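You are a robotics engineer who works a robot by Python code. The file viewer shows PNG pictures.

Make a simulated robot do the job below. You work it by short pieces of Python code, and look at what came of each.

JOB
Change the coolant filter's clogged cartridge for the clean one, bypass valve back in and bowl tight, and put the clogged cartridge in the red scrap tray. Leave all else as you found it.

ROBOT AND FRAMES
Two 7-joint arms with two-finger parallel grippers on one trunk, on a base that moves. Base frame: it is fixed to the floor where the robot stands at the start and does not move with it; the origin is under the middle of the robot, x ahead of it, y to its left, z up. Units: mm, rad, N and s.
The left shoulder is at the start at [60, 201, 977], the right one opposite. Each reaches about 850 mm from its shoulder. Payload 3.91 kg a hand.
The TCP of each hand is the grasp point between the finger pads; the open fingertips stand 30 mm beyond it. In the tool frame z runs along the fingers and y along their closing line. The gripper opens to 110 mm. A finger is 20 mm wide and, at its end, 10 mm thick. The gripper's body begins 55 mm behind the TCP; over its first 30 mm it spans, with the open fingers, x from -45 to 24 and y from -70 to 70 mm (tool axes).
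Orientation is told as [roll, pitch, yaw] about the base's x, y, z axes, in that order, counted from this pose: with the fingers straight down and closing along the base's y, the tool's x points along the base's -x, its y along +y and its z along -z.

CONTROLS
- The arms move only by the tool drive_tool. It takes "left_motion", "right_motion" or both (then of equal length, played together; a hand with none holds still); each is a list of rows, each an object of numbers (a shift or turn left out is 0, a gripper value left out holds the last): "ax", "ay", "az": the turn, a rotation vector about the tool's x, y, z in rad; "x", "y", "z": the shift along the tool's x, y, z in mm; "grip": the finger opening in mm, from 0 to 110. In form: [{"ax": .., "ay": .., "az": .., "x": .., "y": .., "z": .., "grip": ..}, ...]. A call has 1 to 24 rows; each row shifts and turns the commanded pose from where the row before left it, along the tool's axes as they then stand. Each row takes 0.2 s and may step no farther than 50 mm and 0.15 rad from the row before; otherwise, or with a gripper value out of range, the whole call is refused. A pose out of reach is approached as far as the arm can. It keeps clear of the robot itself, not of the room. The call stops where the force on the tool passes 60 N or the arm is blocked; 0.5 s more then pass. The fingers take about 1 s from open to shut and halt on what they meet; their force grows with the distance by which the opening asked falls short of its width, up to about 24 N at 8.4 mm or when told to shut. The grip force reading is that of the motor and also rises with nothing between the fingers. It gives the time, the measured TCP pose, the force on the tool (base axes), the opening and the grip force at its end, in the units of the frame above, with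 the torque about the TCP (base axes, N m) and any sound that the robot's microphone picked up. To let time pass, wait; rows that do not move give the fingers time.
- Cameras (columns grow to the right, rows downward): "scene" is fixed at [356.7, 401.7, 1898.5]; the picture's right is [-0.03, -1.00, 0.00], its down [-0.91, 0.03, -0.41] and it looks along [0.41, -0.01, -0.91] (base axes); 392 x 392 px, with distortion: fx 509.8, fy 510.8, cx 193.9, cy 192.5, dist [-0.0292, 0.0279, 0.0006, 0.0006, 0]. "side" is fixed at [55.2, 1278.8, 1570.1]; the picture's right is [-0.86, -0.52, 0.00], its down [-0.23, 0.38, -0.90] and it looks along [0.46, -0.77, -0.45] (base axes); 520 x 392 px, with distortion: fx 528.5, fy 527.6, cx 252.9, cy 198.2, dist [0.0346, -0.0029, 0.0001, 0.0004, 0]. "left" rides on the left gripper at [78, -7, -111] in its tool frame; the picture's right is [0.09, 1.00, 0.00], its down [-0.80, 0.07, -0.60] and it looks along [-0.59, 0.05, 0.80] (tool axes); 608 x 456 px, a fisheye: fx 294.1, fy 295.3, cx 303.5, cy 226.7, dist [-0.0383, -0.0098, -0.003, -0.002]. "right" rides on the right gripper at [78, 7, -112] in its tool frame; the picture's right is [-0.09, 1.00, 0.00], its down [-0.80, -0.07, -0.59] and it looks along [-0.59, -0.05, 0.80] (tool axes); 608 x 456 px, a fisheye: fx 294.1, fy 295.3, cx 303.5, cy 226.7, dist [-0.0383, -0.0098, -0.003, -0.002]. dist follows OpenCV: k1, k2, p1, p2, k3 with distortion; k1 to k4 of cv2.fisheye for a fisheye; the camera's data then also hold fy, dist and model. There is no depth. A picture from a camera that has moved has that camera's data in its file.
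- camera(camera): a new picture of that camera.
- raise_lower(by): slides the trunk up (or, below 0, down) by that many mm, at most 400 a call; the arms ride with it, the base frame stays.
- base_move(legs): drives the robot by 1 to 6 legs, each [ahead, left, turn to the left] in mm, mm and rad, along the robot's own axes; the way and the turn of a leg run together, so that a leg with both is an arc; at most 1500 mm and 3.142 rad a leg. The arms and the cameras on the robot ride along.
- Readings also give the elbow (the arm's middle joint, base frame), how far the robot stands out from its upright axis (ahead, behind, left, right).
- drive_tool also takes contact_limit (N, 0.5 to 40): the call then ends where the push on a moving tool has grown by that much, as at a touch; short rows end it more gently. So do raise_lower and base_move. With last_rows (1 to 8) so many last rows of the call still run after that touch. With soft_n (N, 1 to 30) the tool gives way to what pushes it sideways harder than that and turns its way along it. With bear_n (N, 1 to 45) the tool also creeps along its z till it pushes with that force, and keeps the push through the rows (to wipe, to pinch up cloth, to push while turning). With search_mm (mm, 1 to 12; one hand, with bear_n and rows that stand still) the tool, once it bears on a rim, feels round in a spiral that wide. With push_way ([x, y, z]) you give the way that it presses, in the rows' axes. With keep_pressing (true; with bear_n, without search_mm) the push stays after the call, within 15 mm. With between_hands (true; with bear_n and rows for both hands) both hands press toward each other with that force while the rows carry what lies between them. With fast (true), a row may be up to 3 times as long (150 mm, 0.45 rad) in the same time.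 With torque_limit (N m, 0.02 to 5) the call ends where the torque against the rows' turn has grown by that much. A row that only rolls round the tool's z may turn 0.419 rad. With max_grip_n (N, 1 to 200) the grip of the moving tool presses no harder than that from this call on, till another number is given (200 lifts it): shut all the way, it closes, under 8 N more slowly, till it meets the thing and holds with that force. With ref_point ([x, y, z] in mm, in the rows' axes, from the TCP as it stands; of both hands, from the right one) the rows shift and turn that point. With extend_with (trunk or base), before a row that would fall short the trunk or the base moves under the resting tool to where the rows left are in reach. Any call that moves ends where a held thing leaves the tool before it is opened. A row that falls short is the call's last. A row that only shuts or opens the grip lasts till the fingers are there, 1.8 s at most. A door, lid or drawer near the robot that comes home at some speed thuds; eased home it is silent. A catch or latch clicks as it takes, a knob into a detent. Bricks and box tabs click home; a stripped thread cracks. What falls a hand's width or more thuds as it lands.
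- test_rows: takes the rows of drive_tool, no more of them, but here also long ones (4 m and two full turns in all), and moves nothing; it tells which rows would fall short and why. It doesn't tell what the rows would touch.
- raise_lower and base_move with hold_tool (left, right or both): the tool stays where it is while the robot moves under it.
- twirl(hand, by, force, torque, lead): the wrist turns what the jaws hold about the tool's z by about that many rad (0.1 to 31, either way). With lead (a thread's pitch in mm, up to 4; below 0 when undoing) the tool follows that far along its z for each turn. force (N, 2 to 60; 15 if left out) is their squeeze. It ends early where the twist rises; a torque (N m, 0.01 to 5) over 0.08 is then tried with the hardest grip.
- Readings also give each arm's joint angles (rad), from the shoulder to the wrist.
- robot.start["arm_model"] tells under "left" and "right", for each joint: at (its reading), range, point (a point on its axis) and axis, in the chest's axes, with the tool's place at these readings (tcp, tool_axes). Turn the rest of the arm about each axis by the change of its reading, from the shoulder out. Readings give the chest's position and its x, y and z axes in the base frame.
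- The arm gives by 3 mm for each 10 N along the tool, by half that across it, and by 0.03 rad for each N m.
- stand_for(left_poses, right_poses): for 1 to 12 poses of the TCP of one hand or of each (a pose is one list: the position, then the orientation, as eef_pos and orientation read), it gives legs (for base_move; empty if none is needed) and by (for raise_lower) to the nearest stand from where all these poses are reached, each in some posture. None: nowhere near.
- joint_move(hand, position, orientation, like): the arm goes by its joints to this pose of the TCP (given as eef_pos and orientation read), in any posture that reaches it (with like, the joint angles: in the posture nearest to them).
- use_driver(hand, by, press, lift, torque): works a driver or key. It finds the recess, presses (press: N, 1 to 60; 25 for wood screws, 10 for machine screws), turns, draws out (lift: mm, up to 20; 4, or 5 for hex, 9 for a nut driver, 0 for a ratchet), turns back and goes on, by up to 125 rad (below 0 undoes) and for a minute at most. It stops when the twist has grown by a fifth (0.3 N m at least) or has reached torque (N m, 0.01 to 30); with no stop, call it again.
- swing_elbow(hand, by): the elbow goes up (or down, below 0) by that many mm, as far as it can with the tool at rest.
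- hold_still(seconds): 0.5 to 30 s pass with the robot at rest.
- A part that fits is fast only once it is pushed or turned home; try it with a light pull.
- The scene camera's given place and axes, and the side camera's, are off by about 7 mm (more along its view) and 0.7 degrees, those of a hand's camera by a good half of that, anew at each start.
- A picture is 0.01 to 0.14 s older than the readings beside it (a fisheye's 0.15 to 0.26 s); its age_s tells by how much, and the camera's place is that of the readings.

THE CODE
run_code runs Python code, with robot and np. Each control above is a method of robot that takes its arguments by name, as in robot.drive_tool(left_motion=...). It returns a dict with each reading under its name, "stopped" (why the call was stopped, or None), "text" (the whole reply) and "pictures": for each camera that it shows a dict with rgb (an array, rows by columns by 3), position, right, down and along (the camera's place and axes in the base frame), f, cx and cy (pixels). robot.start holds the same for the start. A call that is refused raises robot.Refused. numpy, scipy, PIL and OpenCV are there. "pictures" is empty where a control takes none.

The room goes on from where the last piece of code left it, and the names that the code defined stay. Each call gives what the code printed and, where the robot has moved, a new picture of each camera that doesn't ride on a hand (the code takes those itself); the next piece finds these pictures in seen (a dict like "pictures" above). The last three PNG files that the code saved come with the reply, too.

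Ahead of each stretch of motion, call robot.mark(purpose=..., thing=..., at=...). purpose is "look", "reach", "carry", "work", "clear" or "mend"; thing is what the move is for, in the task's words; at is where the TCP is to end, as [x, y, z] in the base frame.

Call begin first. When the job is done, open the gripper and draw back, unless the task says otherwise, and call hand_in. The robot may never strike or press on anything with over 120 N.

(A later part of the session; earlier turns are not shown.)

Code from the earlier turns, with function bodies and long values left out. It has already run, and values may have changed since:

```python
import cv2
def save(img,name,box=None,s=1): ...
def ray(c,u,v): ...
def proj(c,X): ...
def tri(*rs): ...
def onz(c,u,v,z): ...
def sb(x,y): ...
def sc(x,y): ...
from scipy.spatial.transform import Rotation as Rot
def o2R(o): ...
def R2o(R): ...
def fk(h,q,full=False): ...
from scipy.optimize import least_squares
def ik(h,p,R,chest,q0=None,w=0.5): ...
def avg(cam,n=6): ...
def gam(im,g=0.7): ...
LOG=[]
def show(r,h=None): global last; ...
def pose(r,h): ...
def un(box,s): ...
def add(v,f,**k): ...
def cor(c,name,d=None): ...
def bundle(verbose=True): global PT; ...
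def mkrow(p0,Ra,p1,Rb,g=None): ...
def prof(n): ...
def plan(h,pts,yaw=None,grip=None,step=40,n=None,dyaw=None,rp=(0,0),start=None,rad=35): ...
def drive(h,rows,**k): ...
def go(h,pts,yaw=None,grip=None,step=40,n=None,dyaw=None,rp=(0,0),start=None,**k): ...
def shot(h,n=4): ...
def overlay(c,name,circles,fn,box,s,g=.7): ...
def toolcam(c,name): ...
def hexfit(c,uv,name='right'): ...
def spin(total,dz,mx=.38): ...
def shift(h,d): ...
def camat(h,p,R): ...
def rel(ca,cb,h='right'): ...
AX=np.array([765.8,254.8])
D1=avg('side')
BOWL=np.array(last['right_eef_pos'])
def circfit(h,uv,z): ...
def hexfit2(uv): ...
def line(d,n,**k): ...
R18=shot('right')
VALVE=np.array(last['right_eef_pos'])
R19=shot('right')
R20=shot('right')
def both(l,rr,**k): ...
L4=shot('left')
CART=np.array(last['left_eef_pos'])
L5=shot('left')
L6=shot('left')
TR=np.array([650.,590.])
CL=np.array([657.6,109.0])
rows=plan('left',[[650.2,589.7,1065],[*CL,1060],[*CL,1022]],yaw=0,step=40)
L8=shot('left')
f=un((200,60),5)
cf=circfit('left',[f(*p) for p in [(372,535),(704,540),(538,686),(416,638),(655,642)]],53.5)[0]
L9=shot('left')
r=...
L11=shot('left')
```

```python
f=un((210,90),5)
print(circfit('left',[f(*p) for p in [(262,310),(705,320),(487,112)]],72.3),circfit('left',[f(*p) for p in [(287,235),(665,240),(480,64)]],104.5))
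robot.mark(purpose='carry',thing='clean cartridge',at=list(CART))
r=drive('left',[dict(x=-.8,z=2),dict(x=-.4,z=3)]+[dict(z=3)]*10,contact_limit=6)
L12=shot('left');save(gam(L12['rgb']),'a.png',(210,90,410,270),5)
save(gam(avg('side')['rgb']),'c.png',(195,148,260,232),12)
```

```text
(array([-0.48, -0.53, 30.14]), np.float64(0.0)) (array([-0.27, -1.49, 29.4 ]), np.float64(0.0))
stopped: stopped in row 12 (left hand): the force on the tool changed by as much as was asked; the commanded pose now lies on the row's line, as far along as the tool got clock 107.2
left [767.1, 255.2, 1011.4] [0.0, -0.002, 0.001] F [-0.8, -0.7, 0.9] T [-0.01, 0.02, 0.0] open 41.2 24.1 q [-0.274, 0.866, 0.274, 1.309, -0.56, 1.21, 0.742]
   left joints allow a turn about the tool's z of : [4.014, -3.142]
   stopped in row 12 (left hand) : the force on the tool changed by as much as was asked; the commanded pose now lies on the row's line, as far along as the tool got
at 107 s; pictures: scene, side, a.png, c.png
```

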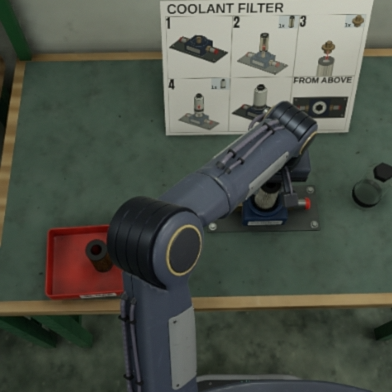

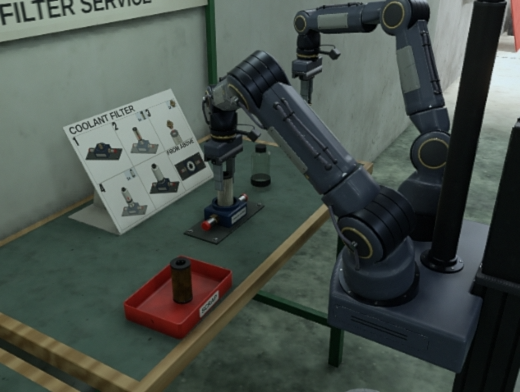

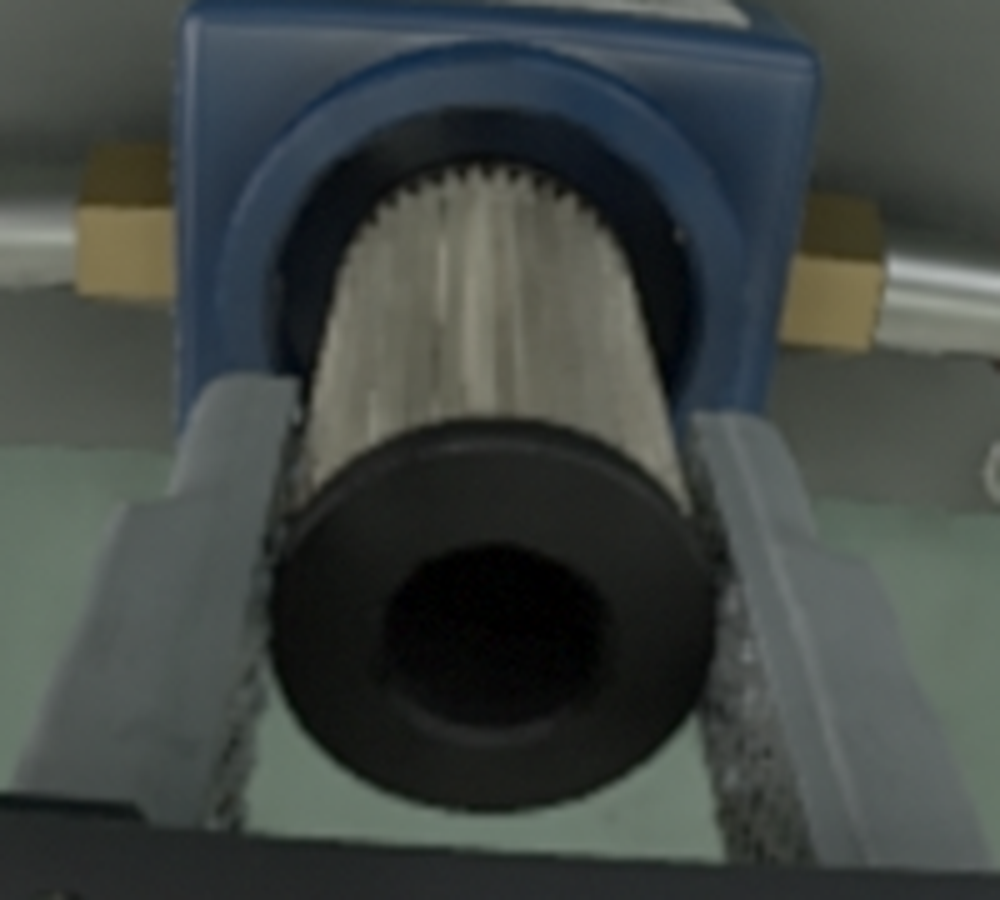

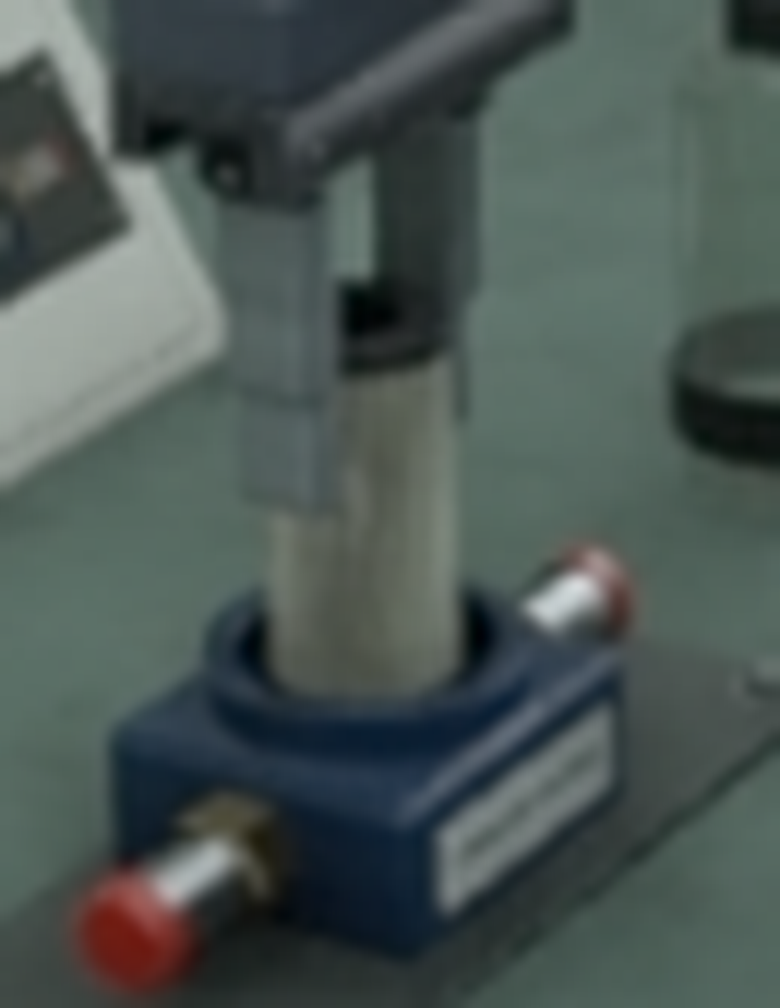

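```python
robot.mark(purpose='work',thing='clean cartridge (press home)',at=list(CART))
r=drive('left',[dict(z=1.5),dict(z=1.5),dict(z=1.5),dict(z=.7),dict(),dict()],contact_limit=20)
L13=shot('left');print(rel(L12,L13,'left'),rel(L5,L13,'left'))
if r['stopped'] is None:
    r=drive('left',[dict(z=-2.6),dict(z=-2.6),dict(z=-1.5),dict(),dict(),dict()])
    L14=shot('left');print(rel(L13,L14,'left'))
save(gam(L13['rgb']),'a.png',(210,90,410,270),5)
```

```text
stopped: None clock 108.5
left [767.3, 255.0, 1011.3] [0.0, -0.002, 0.001] F [-1.5, 2.0, 10.5] T [0.04, 0.23, -0.01] open 41.2 24.5 q [-0.276, 0.871, 0.272, 1.302, -0.56, 1.213, 0.74]
   left_mean force : [-1.31, 2.18, 10.31]
   right_mean force : [-0.2, 0.35, -0.17]
   left joints allow a turn about the tool's z of : [4.014, -3.142]
(array([ 0.03,  0.  , -0.02]), np.float64(0.12)) (array([ 0.92, -0.65, -0.21]), np.float64(0.21))
stopped: None clock 109.8
left [765.3, 253.7, 1011.9] [0.0, -0.004, 0.001] F [-1.1, -0.6, -0.6] T [-0.02, 0.01, 0.02] open 41.2 23.9 q [-0.276, 0.864, 0.272, 1.307, -0.559, 1.211, 0.74]
   left_mean force : [-0.68, 0.07, -0.9]
   right_mean force : [-0.24, -0.05, -0.2]
   left joints allow a turn about the tool's z of : [4.014, -3.142]
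(array([0.06, 0.02, 1.35]), np.float64(0.18))
at 110 s; pictures: scene, side, a.png
```

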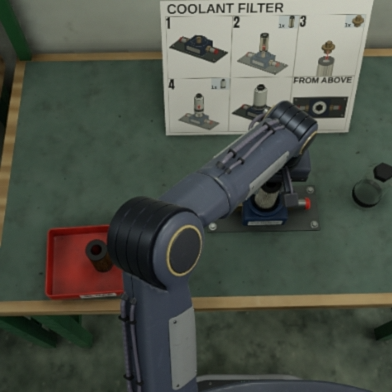

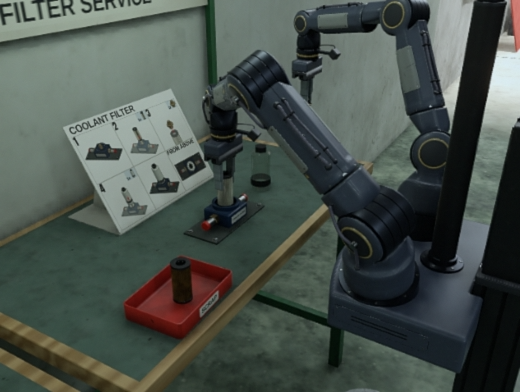

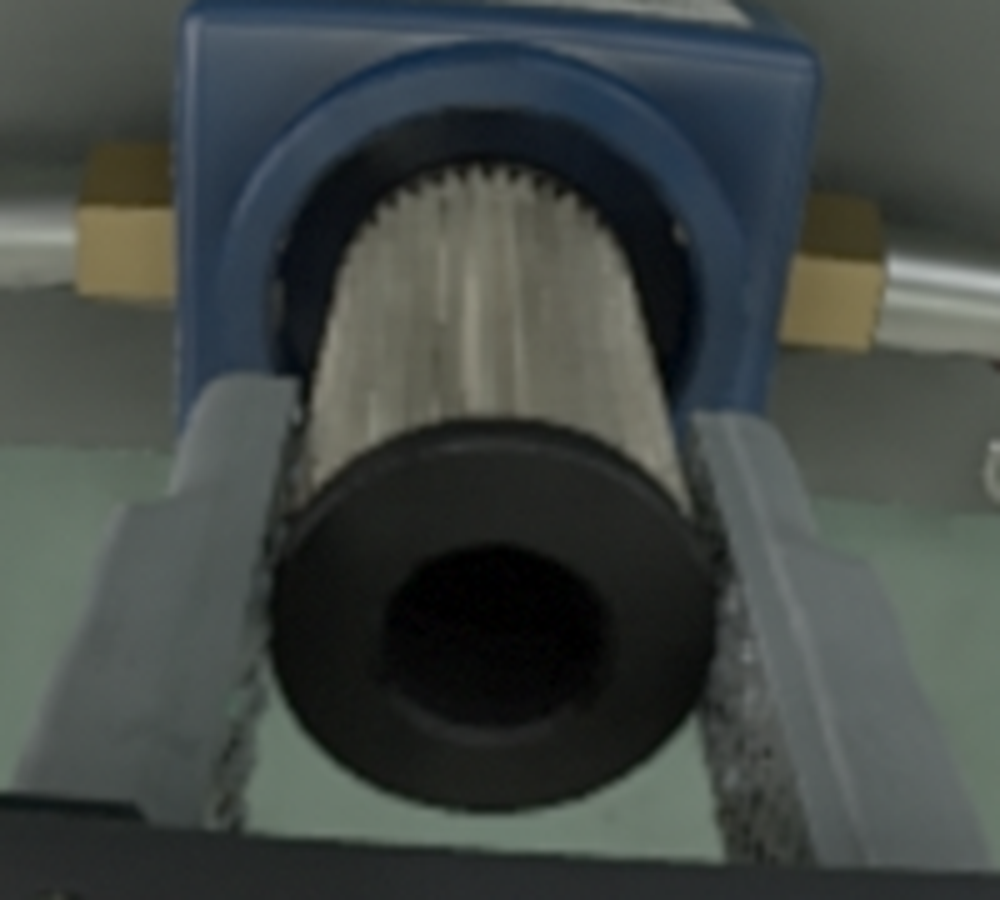

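```python
def gray(c): return cv2.cvtColor(gam(c['rgb']).astype(np.uint8),cv2.COLOR_RGB2GRAY)
def flow(ca,cb,u,w=21):
    u=np.array(u,np.float32).reshape(-1,1,2);v,_,_=cv2.calcOpticalFlowPyrLK(gray(ca),gray(cb),u,None,winSize=(w,w),maxLevel=2);return v.reshape(-1,2)
def rel6(ca,cb,h,X):
    p,R=ca['pose'];u=proj(camat(h,p,R),X);ok=(u[:,1]>12)&(u[:,1]<235)&(u[:,0]>20)&(u[:,0]<590);X=X[ok];u=u[ok];v=flow(ca,cb,u,17)
    s=least_squares(lambda d:(proj(camat(h,p+d[:3],Rot.from_rotvec(d[3:]).as_matrix()@R),X)-v).ravel(),np.zeros(6),loss='soft_l1',f_scale=.2,x_scale='jac')
    return s.x,len(X),np.abs(s.fun).max()
XS=np.array([PT[n] for n in('NL','NR','FL','FR','clean')]+[[766,350,905],[766,160,905],[726,212,928],[725,296,928],[792,31,1010],[726,503,915],[585,496,915],[792,55,890]])
d,n,e=rel6(L4,L5,'left',XS);print(d.round(4),n,e)
p,R=L4['pose'];A=camat('left',p,R);B=camat('left',p+d[:3],Rot.from_rotvec(d[3:]).as_matrix()@R)
f=un((210,90),6);u=[f(597,961),f(520,945),f(680,945),f(597,490)];v=flow(L4,L5,u,15)
for a,b in zip(u,v): print(onz(B,*b,1014)-onz(A,*a,1014))
for ca,cb in((R18,R19),):
    d,n,e=rel6(ca,cb,'right',XS);print(d.round(4),n,e)
    p,R=ca['pose'];A=camat('right',p,R);B=camat('right',p+d[:3],Rot.from_rotvec(d[3:]).as_matrix()@R)
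    f=un((230,90),7);u=[f(555,415),f(555,872),f(550,690),f(550,300)];v=flow(ca,cb,u,15)
    for a,b in zip(u,v): print(onz(B,*b,1014)-onz(A,*a,1014))
for l in LOG:
    t=[x for x in l['text'].split('\n') if any(w in x.lower() for w in('sound','heard','click','thud','micro'))]
    if t: print(l['clock'],t)
```

```text
[-1.5190e-01  1.0937e+00 -2.2664e+00 -1.8000e-03 -3.2000e-03 -9.0000e-04] 13 5.765195090225319
[0.3 0.5 0. ]
[0.1 0.3 0. ]
[0.4 0.3 0. ]
[1. 1. 0.]
[-1.9750e-01  5.1740e-01 -3.4213e+00  3.0000e-04  2.1000e-03  1.0000e-04] 11 0.3709948079835783
[0.  0.1 0. ]
[ -6.6 -31.8   0. ]
[ 0.5 -0.1  0. ]
[6.  0.3 0. ]
at 110 s; pictures: none, as the robot has not moved
```

```python
robot.mark(purpose='work',thing='clean cartridge (press home)',at=list(CART))
r=drive('left',[dict(z=2)]*6+[dict(z=1),dict(),dict()],contact_limit=32);print([x for x in r['text'].split('\n') if ':' not in x or 'sound' in x])
L15=shot('left');print(rel(L13,L15,'left'))
f=un((210,90),5);u=[f(495,812),f(495,420)];print(flow(L13,L15,u)-u)
```

```text
stopped: None clock 111.8
left [766.6, 254.9, 1009.9] [0.0, -0.004, 0.002] F [-4.1, 3.7, 23.3] T [0.04, 0.25, 0.0] open 41.2 24.1 q [-0.276, 0.873, 0.271, 1.3, -0.559, 1.21, 0.738]
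   left_mean force : [-2.87, 3.35, 23.31]
   right_mean force : [0.26, 0.11, -0.01]
   left joints allow a turn about the tool's z of : [4.014, -3.142]
[]
(array([ 0.38,  0.03, -0.1 ]), np.float64(0.14))
[[ 0.0907959  -0.00350952]
 [ 0.0161499   0.14723816]]
at 112 s; pictures: scene, side
```

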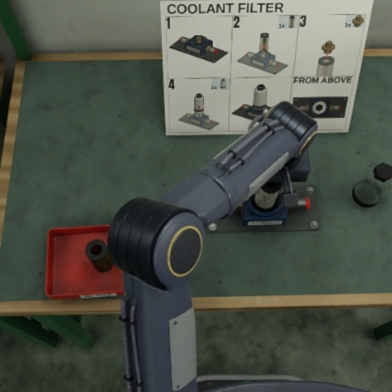

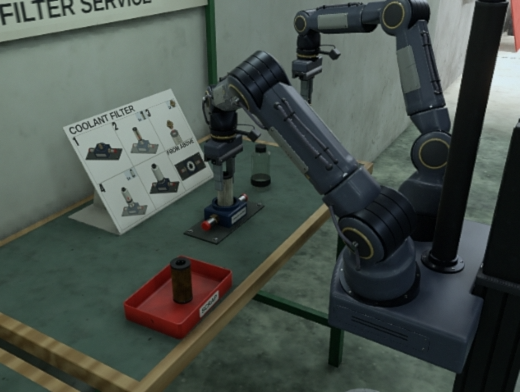

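```python
robot.mark(purpose='clear',thing='clean cartridge',at=[600,540,1300])
r=drive('left',[dict(z=-5.5),dict(z=-5.5),dict(grip=64)])
L16=shot('left')
f=un((210,90),6);u=[f(597,961),f(597,490),f(332,735),f(863,740)];print(flow(L4,L16,u)-u,rel(L4,L16,'left'))
save(gam(L16['rgb']),'a.png',(210,90,410,270),6)
p=last['left_eef_pos']
ll=plan('left',[[p[0],p[1],1115],[600,540,1300]],yaw=0,step=40,n=15)+[{'x':0.}]*3
rr=[{'x':0.}]*3+plan('right',[[767,254.8,1130],[767,254.8,1076]],yaw=0.008,rp=(.002,-.001),step=36,n=15)
print(len(ll),len(rr),robot.test_rows(left_motion=ll,right_motion=rr)['text'])
```

```text
stopped: None clock 112.9
left [767.4, 254.0, 1012.1] [0.004, -0.001, -0.007] F [0.9, -0.4, 0.4] T [-0.01, 0.0, 0.0] open 64.1 0.1 q [-0.279, 0.869, 0.271, 1.302, -0.559, 1.215, 0.733]
   left joints allow a turn about the tool's z of : [4.014, -3.142]
[[   4.14573161    0.81416321]
 [-333.66970571  148.70114136]
 [   1.00002035    0.96224467]
 [   2.28938802    2.77965291]] (array([ 1.81, -0.69, -2.1 ]), np.float64(1.06))
18 18 every row is in reach
at 113 s; pictures: scene, side, a.png
```

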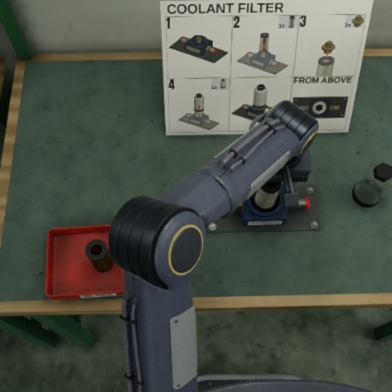

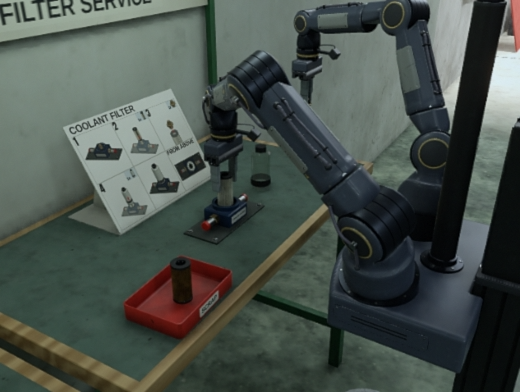

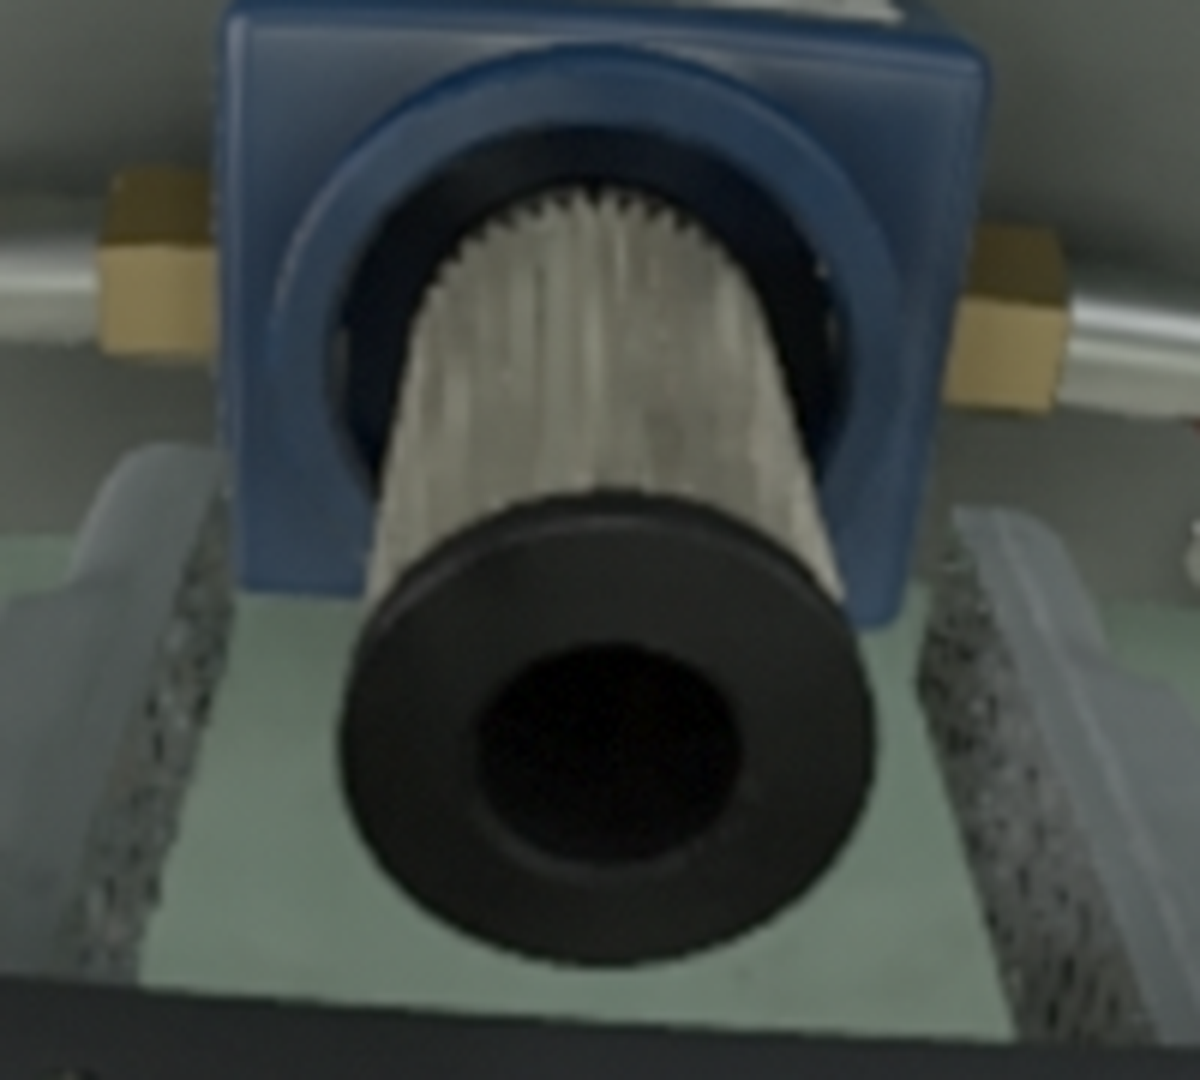

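```python
robot.mark(purpose='carry',thing='bypass valve',at=list(VALVE))
r=both(ll,rr)
R21=shot('right');save(gam(R21['rgb']),'a.png',(230,90,390,250),7);save(gam(R20['rgb']),'b.png',(230,90,390,250),7)
D3=avg('side');save(gam(D3['rgb']),'c.png',(195,148,260,232),12)
print(rel(R20,R21))
```

```text
stopped: None clock 117.6
left [597.9, 542.7, 1298.5] [-0.01, -0.006, 0.006] F [0.5, -0.2, 0.5] T [0.03, -0.04, -0.02] open 64.1 0.0 q [0.026, -0.012, 0.175, 1.325, -0.353, 1.855, 0.068]
right [766.2, 255.1, 1075.3] [0.002, 0.002, 0.008] F [-0.1, 0.8, 0.3] T [-0.01, 0.0, 0.0] open 15.9 24.2 q [-0.689, 0.862, -0.332, 1.141, -0.063, 1.321, 0.452]
   left joints allow a turn about the tool's z of : [2.967, -2.793]
   right joints allow a turn about the tool's z of : [2.967, -3.84]
(array([-1.15,  2.23,  2.36]), np.float64(0.44))
at 118 s; pictures: scene, side, a.png, b.png, c.png
```

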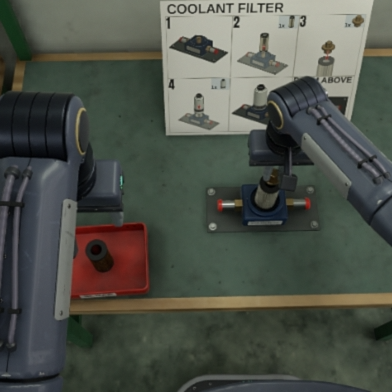

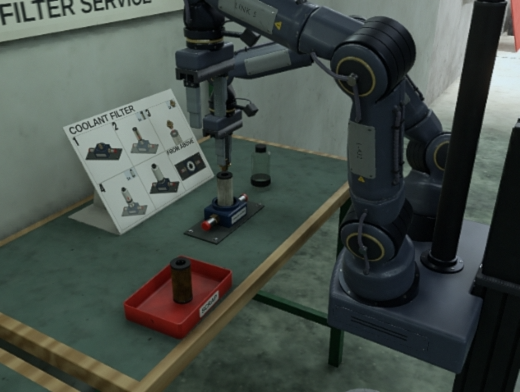

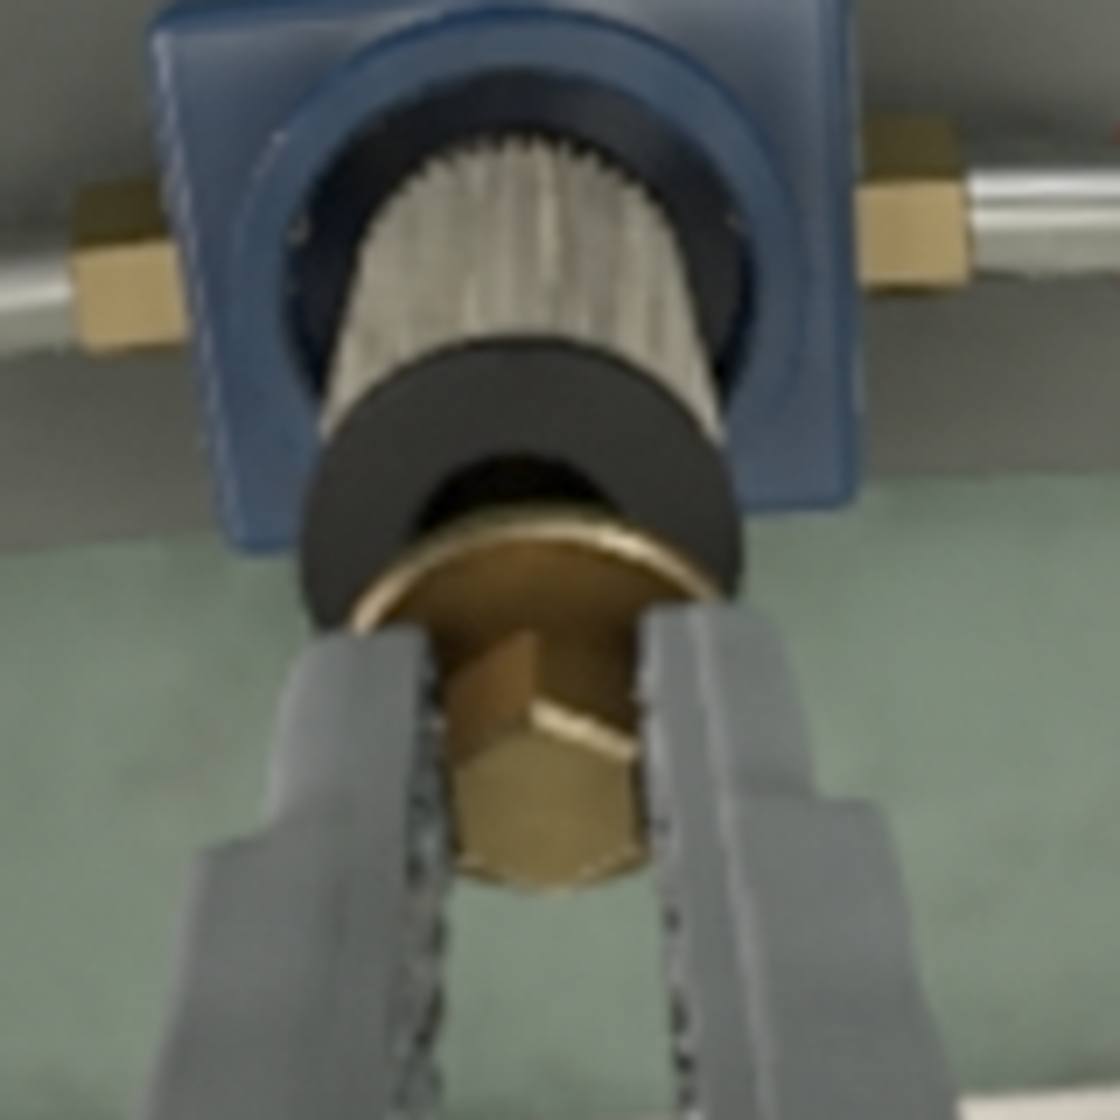

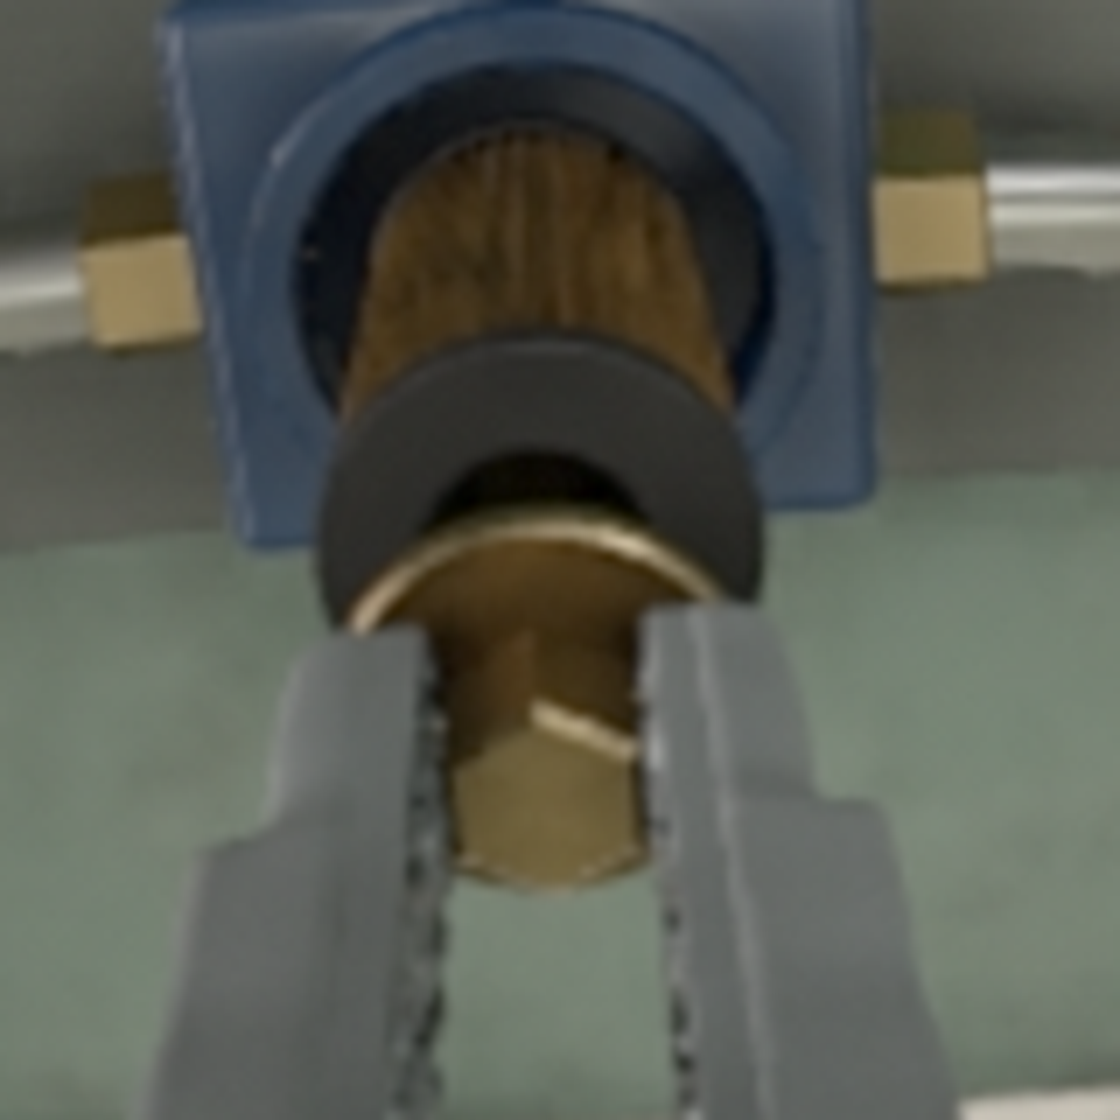

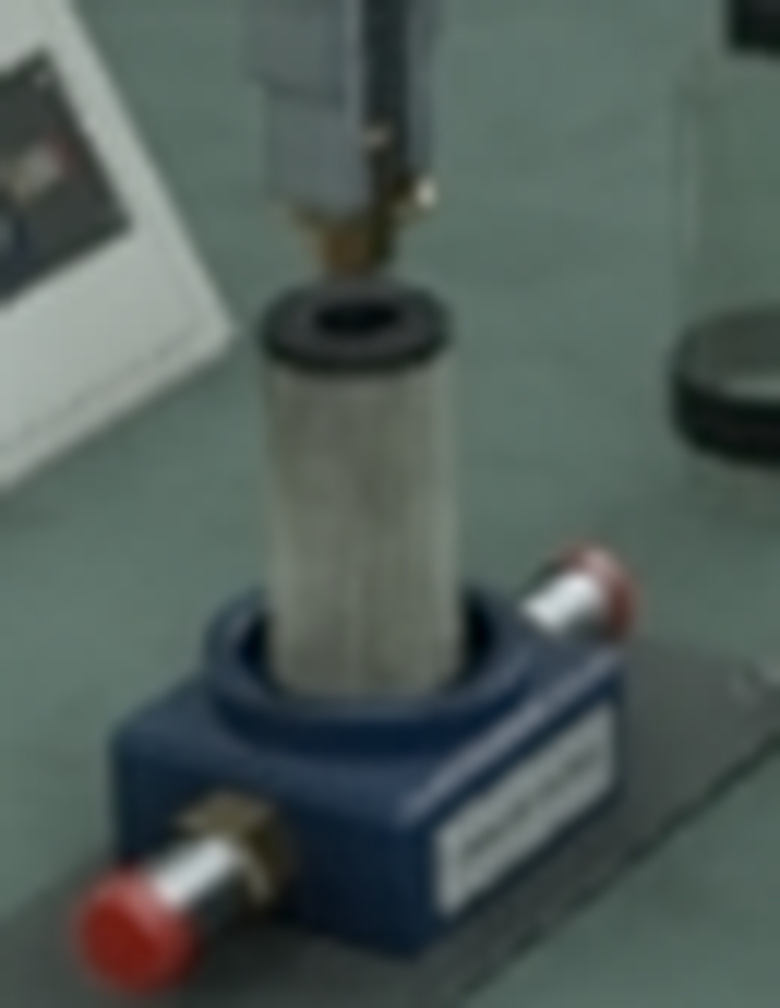

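```python
f=un((230,90),7)
c21=circfit('right',[f(*p) for p in [(298,560),(744,550),(522,343)]],62.5)[0];c20=circfit('right',[f(*p) for p in [(316,560),(765,545),(540,340)]],60.3)[0]
vv=circfit('right',[f(*p) for p in [(350,625),(722,598),(540,518),(548,890)]],32)[0]
print(c21,c20,vv,circfit('right',[f(*p) for p in [(412,535),(520,453),(610,510)]],62.5))
dx,dy=np.clip(c21[:2]-vv[:2],-2.5,2.5);print(dx,dy)
```

```text
[ 0.69 -2.01 20.58] [ 1.73 -0.13 20.45] [ 1.02 -0.03 16.97] (array([ 1.25, -2.52,  9.49]), np.float64(0.0))
-0.33000000000000007 -1.9799999999999998
at 118 s; pictures: none, as the robot has not moved
```

```python
r=drive('right',[dict(x=-.4,y=-1.4,z=2),dict(x=-.1,y=-.6,z=3)]+[dict(z=3)]*9,contact_limit=5)
R22=shot('right');save(gam(R22['rgb']),'a.png',(230,90,390,250),6);save(gam(R19['rgb']),'b.png',(230,90,390,250),6)
save(gam(avg('side')['rgb']),'c.png',(195,148,260,232),12);print(rel(R19,R22))
```

```text
stopped: stopped in row 11 (right hand): the force on the tool changed by as much as was asked; the commanded pose now lies on the row's line, as far along as the tool got clock 120.4
right [767.7, 253.6, 1049.5] [0.01, 0.002, 0.009] F [0.2, 0.8, -0.7] T [0.09, 0.01, 0.02] open 15.9 24.4 q [-0.67, 0.88, -0.326, 1.194, -0.059, 1.244, 0.443]
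   right joints allow a turn about the tool's z of : [3.142, -3.84]
   stopped in row 11 (right hand) : the force on the tool changed by as much as was asked; the commanded pose now lies on the row's line, as far along as the tool got
(array([ 0.26, -0.33,  0.36]), np.float64(0.23))
at 120 s; pictures: scene, side, a.png, b.png, c.png
```

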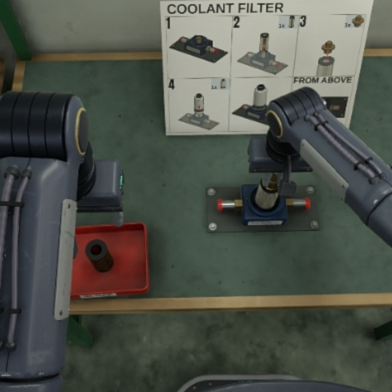

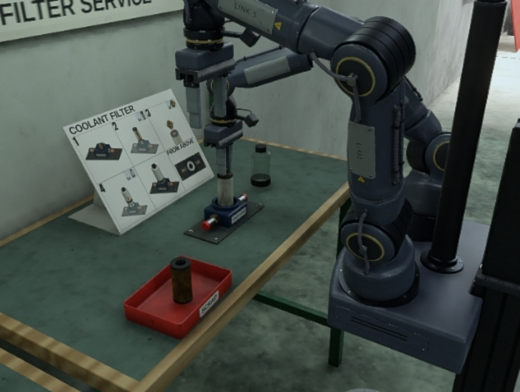

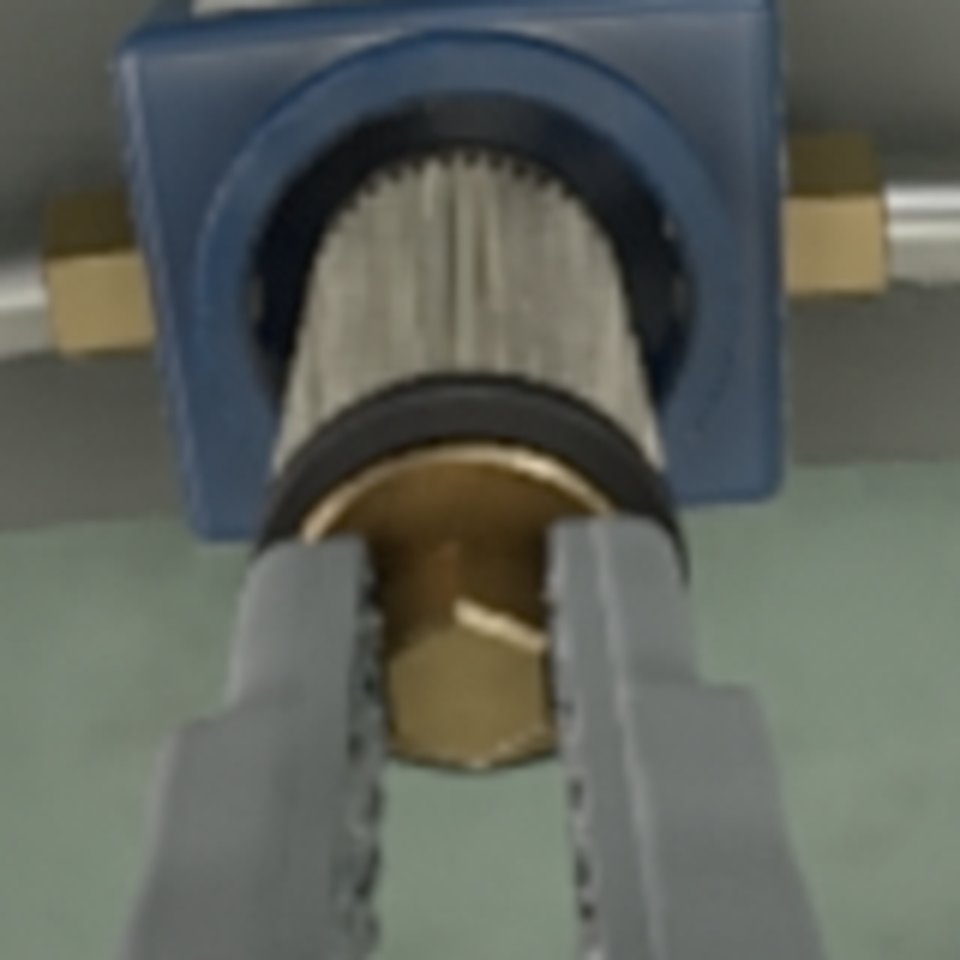

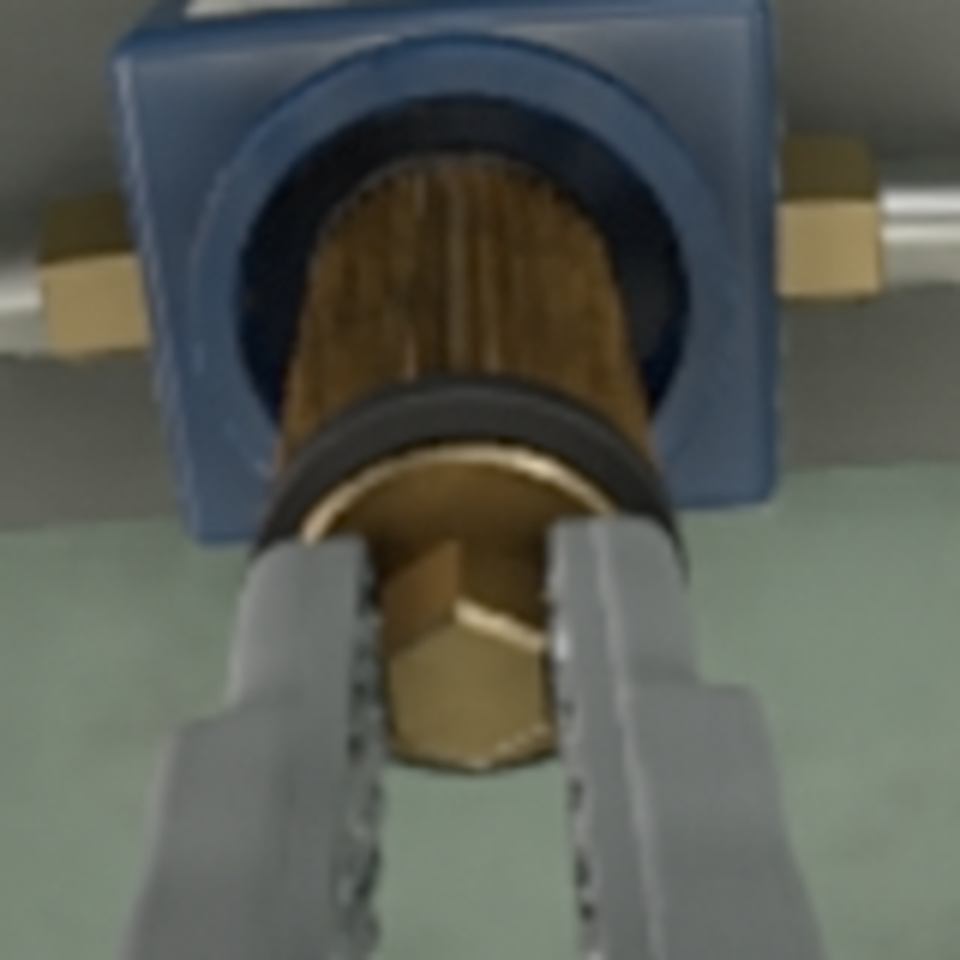

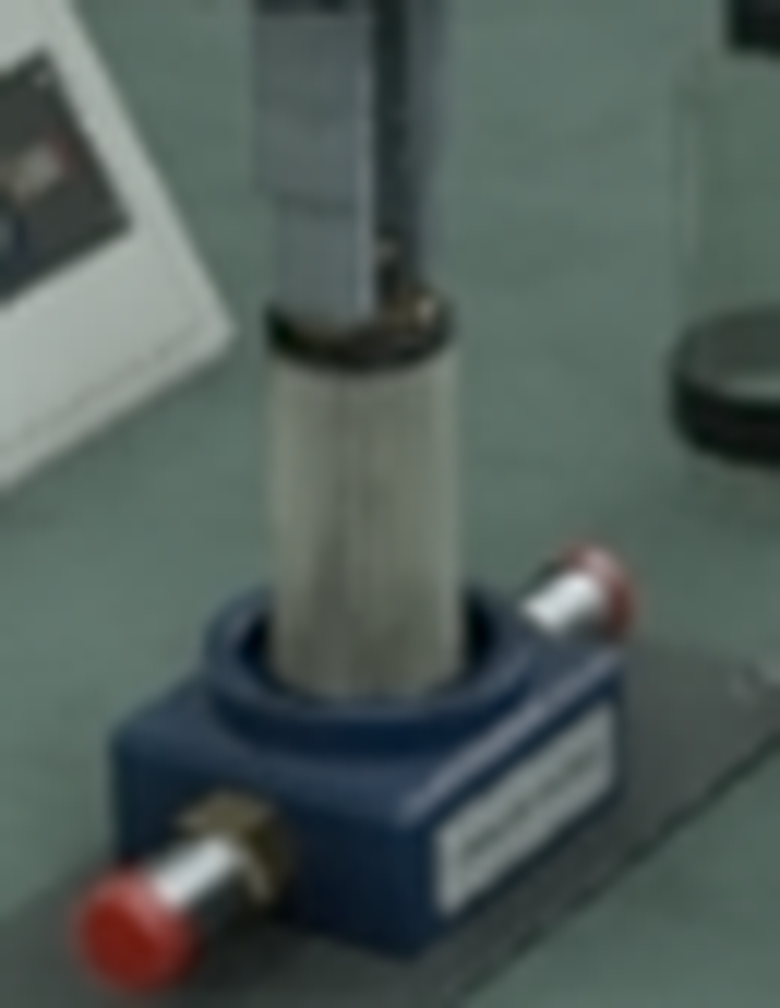

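```python
robot.mark(purpose='work',thing='bypass valve (press home)',at=list(VALVE))
r=drive('right',[dict(z=2),dict(z=2),dict(z=1.5),dict(z=1),dict(),dict()],contact_limit=24)
R23=shot('right');print(rel(R22,R23),rel(R19,R23))
robot.mark(purpose='clear',thing='bypass valve',at=[*AX,1110])
r=drive('right',([dict(z=-3),dict(z=-3)] if r['stopped'] is None else [])+[dict(grip=30)])
R24=shot('right');save(gam(R24['rgb']),'a.png',(230,90,390,250),6)
robot.mark(purpose='reach',thing='filter bowl',at=[BOWL[0],BOWL[1],1030])
p=last['right_eef_pos']
r=go('right',[[p[0],p[1],1112],[BOWL[0],BOWL[1],1100],[BOWL[0],BOWL[1],1058]],yaw=0,grip=56,step=32,start=(p,[.005,.001,.009]))
R25=shot('right');save(gam(R25['rgb']),'b.png',(200,70,420,290),5)
D4=avg('side');S4=avg('scene')
save(np.concatenate([gam(D1['rgb'])[158:232,200:250],gam(D4['rgb'])[158:232,200:250]],1),'c.png',None,12)
```

```text
stopped: None clock 121.7
right [767.9, 253.8, 1049.3] [0.008, 0.0, 0.011] F [-1.8, 3.5, 13.9] T [0.04, 0.06, 0.01] open 15.9 23.7 q [-0.67, 0.883, -0.326, 1.189, -0.061, 1.246, 0.443]
   left_mean force : [0.05, 0.08, -0.31]
   right_mean force : [-1.4, 3.07, 14.49]
   right joints allow a turn about the tool's z of : [3.142, -3.84]
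(array([ 0.18, -0.26, -0.16]), np.float64(0.25)) (array([ 0.47, -0.59,  0.18]), np.float64(0.17))
stopped: None clock 123.0
right [766.3, 251.7, 1048.6] [-0.005, 0.003, 0.009] F [0.7, -0.6, 1.8] T [0.02, -0.02, 0.0] open 30.4 0.1 q [-0.675, 0.887, -0.33, 1.187, -0.068, 1.253, 0.449]
   right joints allow a turn about the tool's z of : [3.142, -3.84]
stopped: None clock 125.8
right [793.0, 30.1, 1059.8] [-0.005, 0.004, 0.0] F [0.1, 0.0, 0.4] T [0.03, 0.05, 0.0] open 55.7 0.1 q [-0.323, 0.684, -0.379, 1.262, -0.126, 1.246, 0.052]
   right joints allow a turn about the tool's z of : [3.491, -3.316]
at 126 s; pictures: scene, side, a.png, b.png, c.png
```

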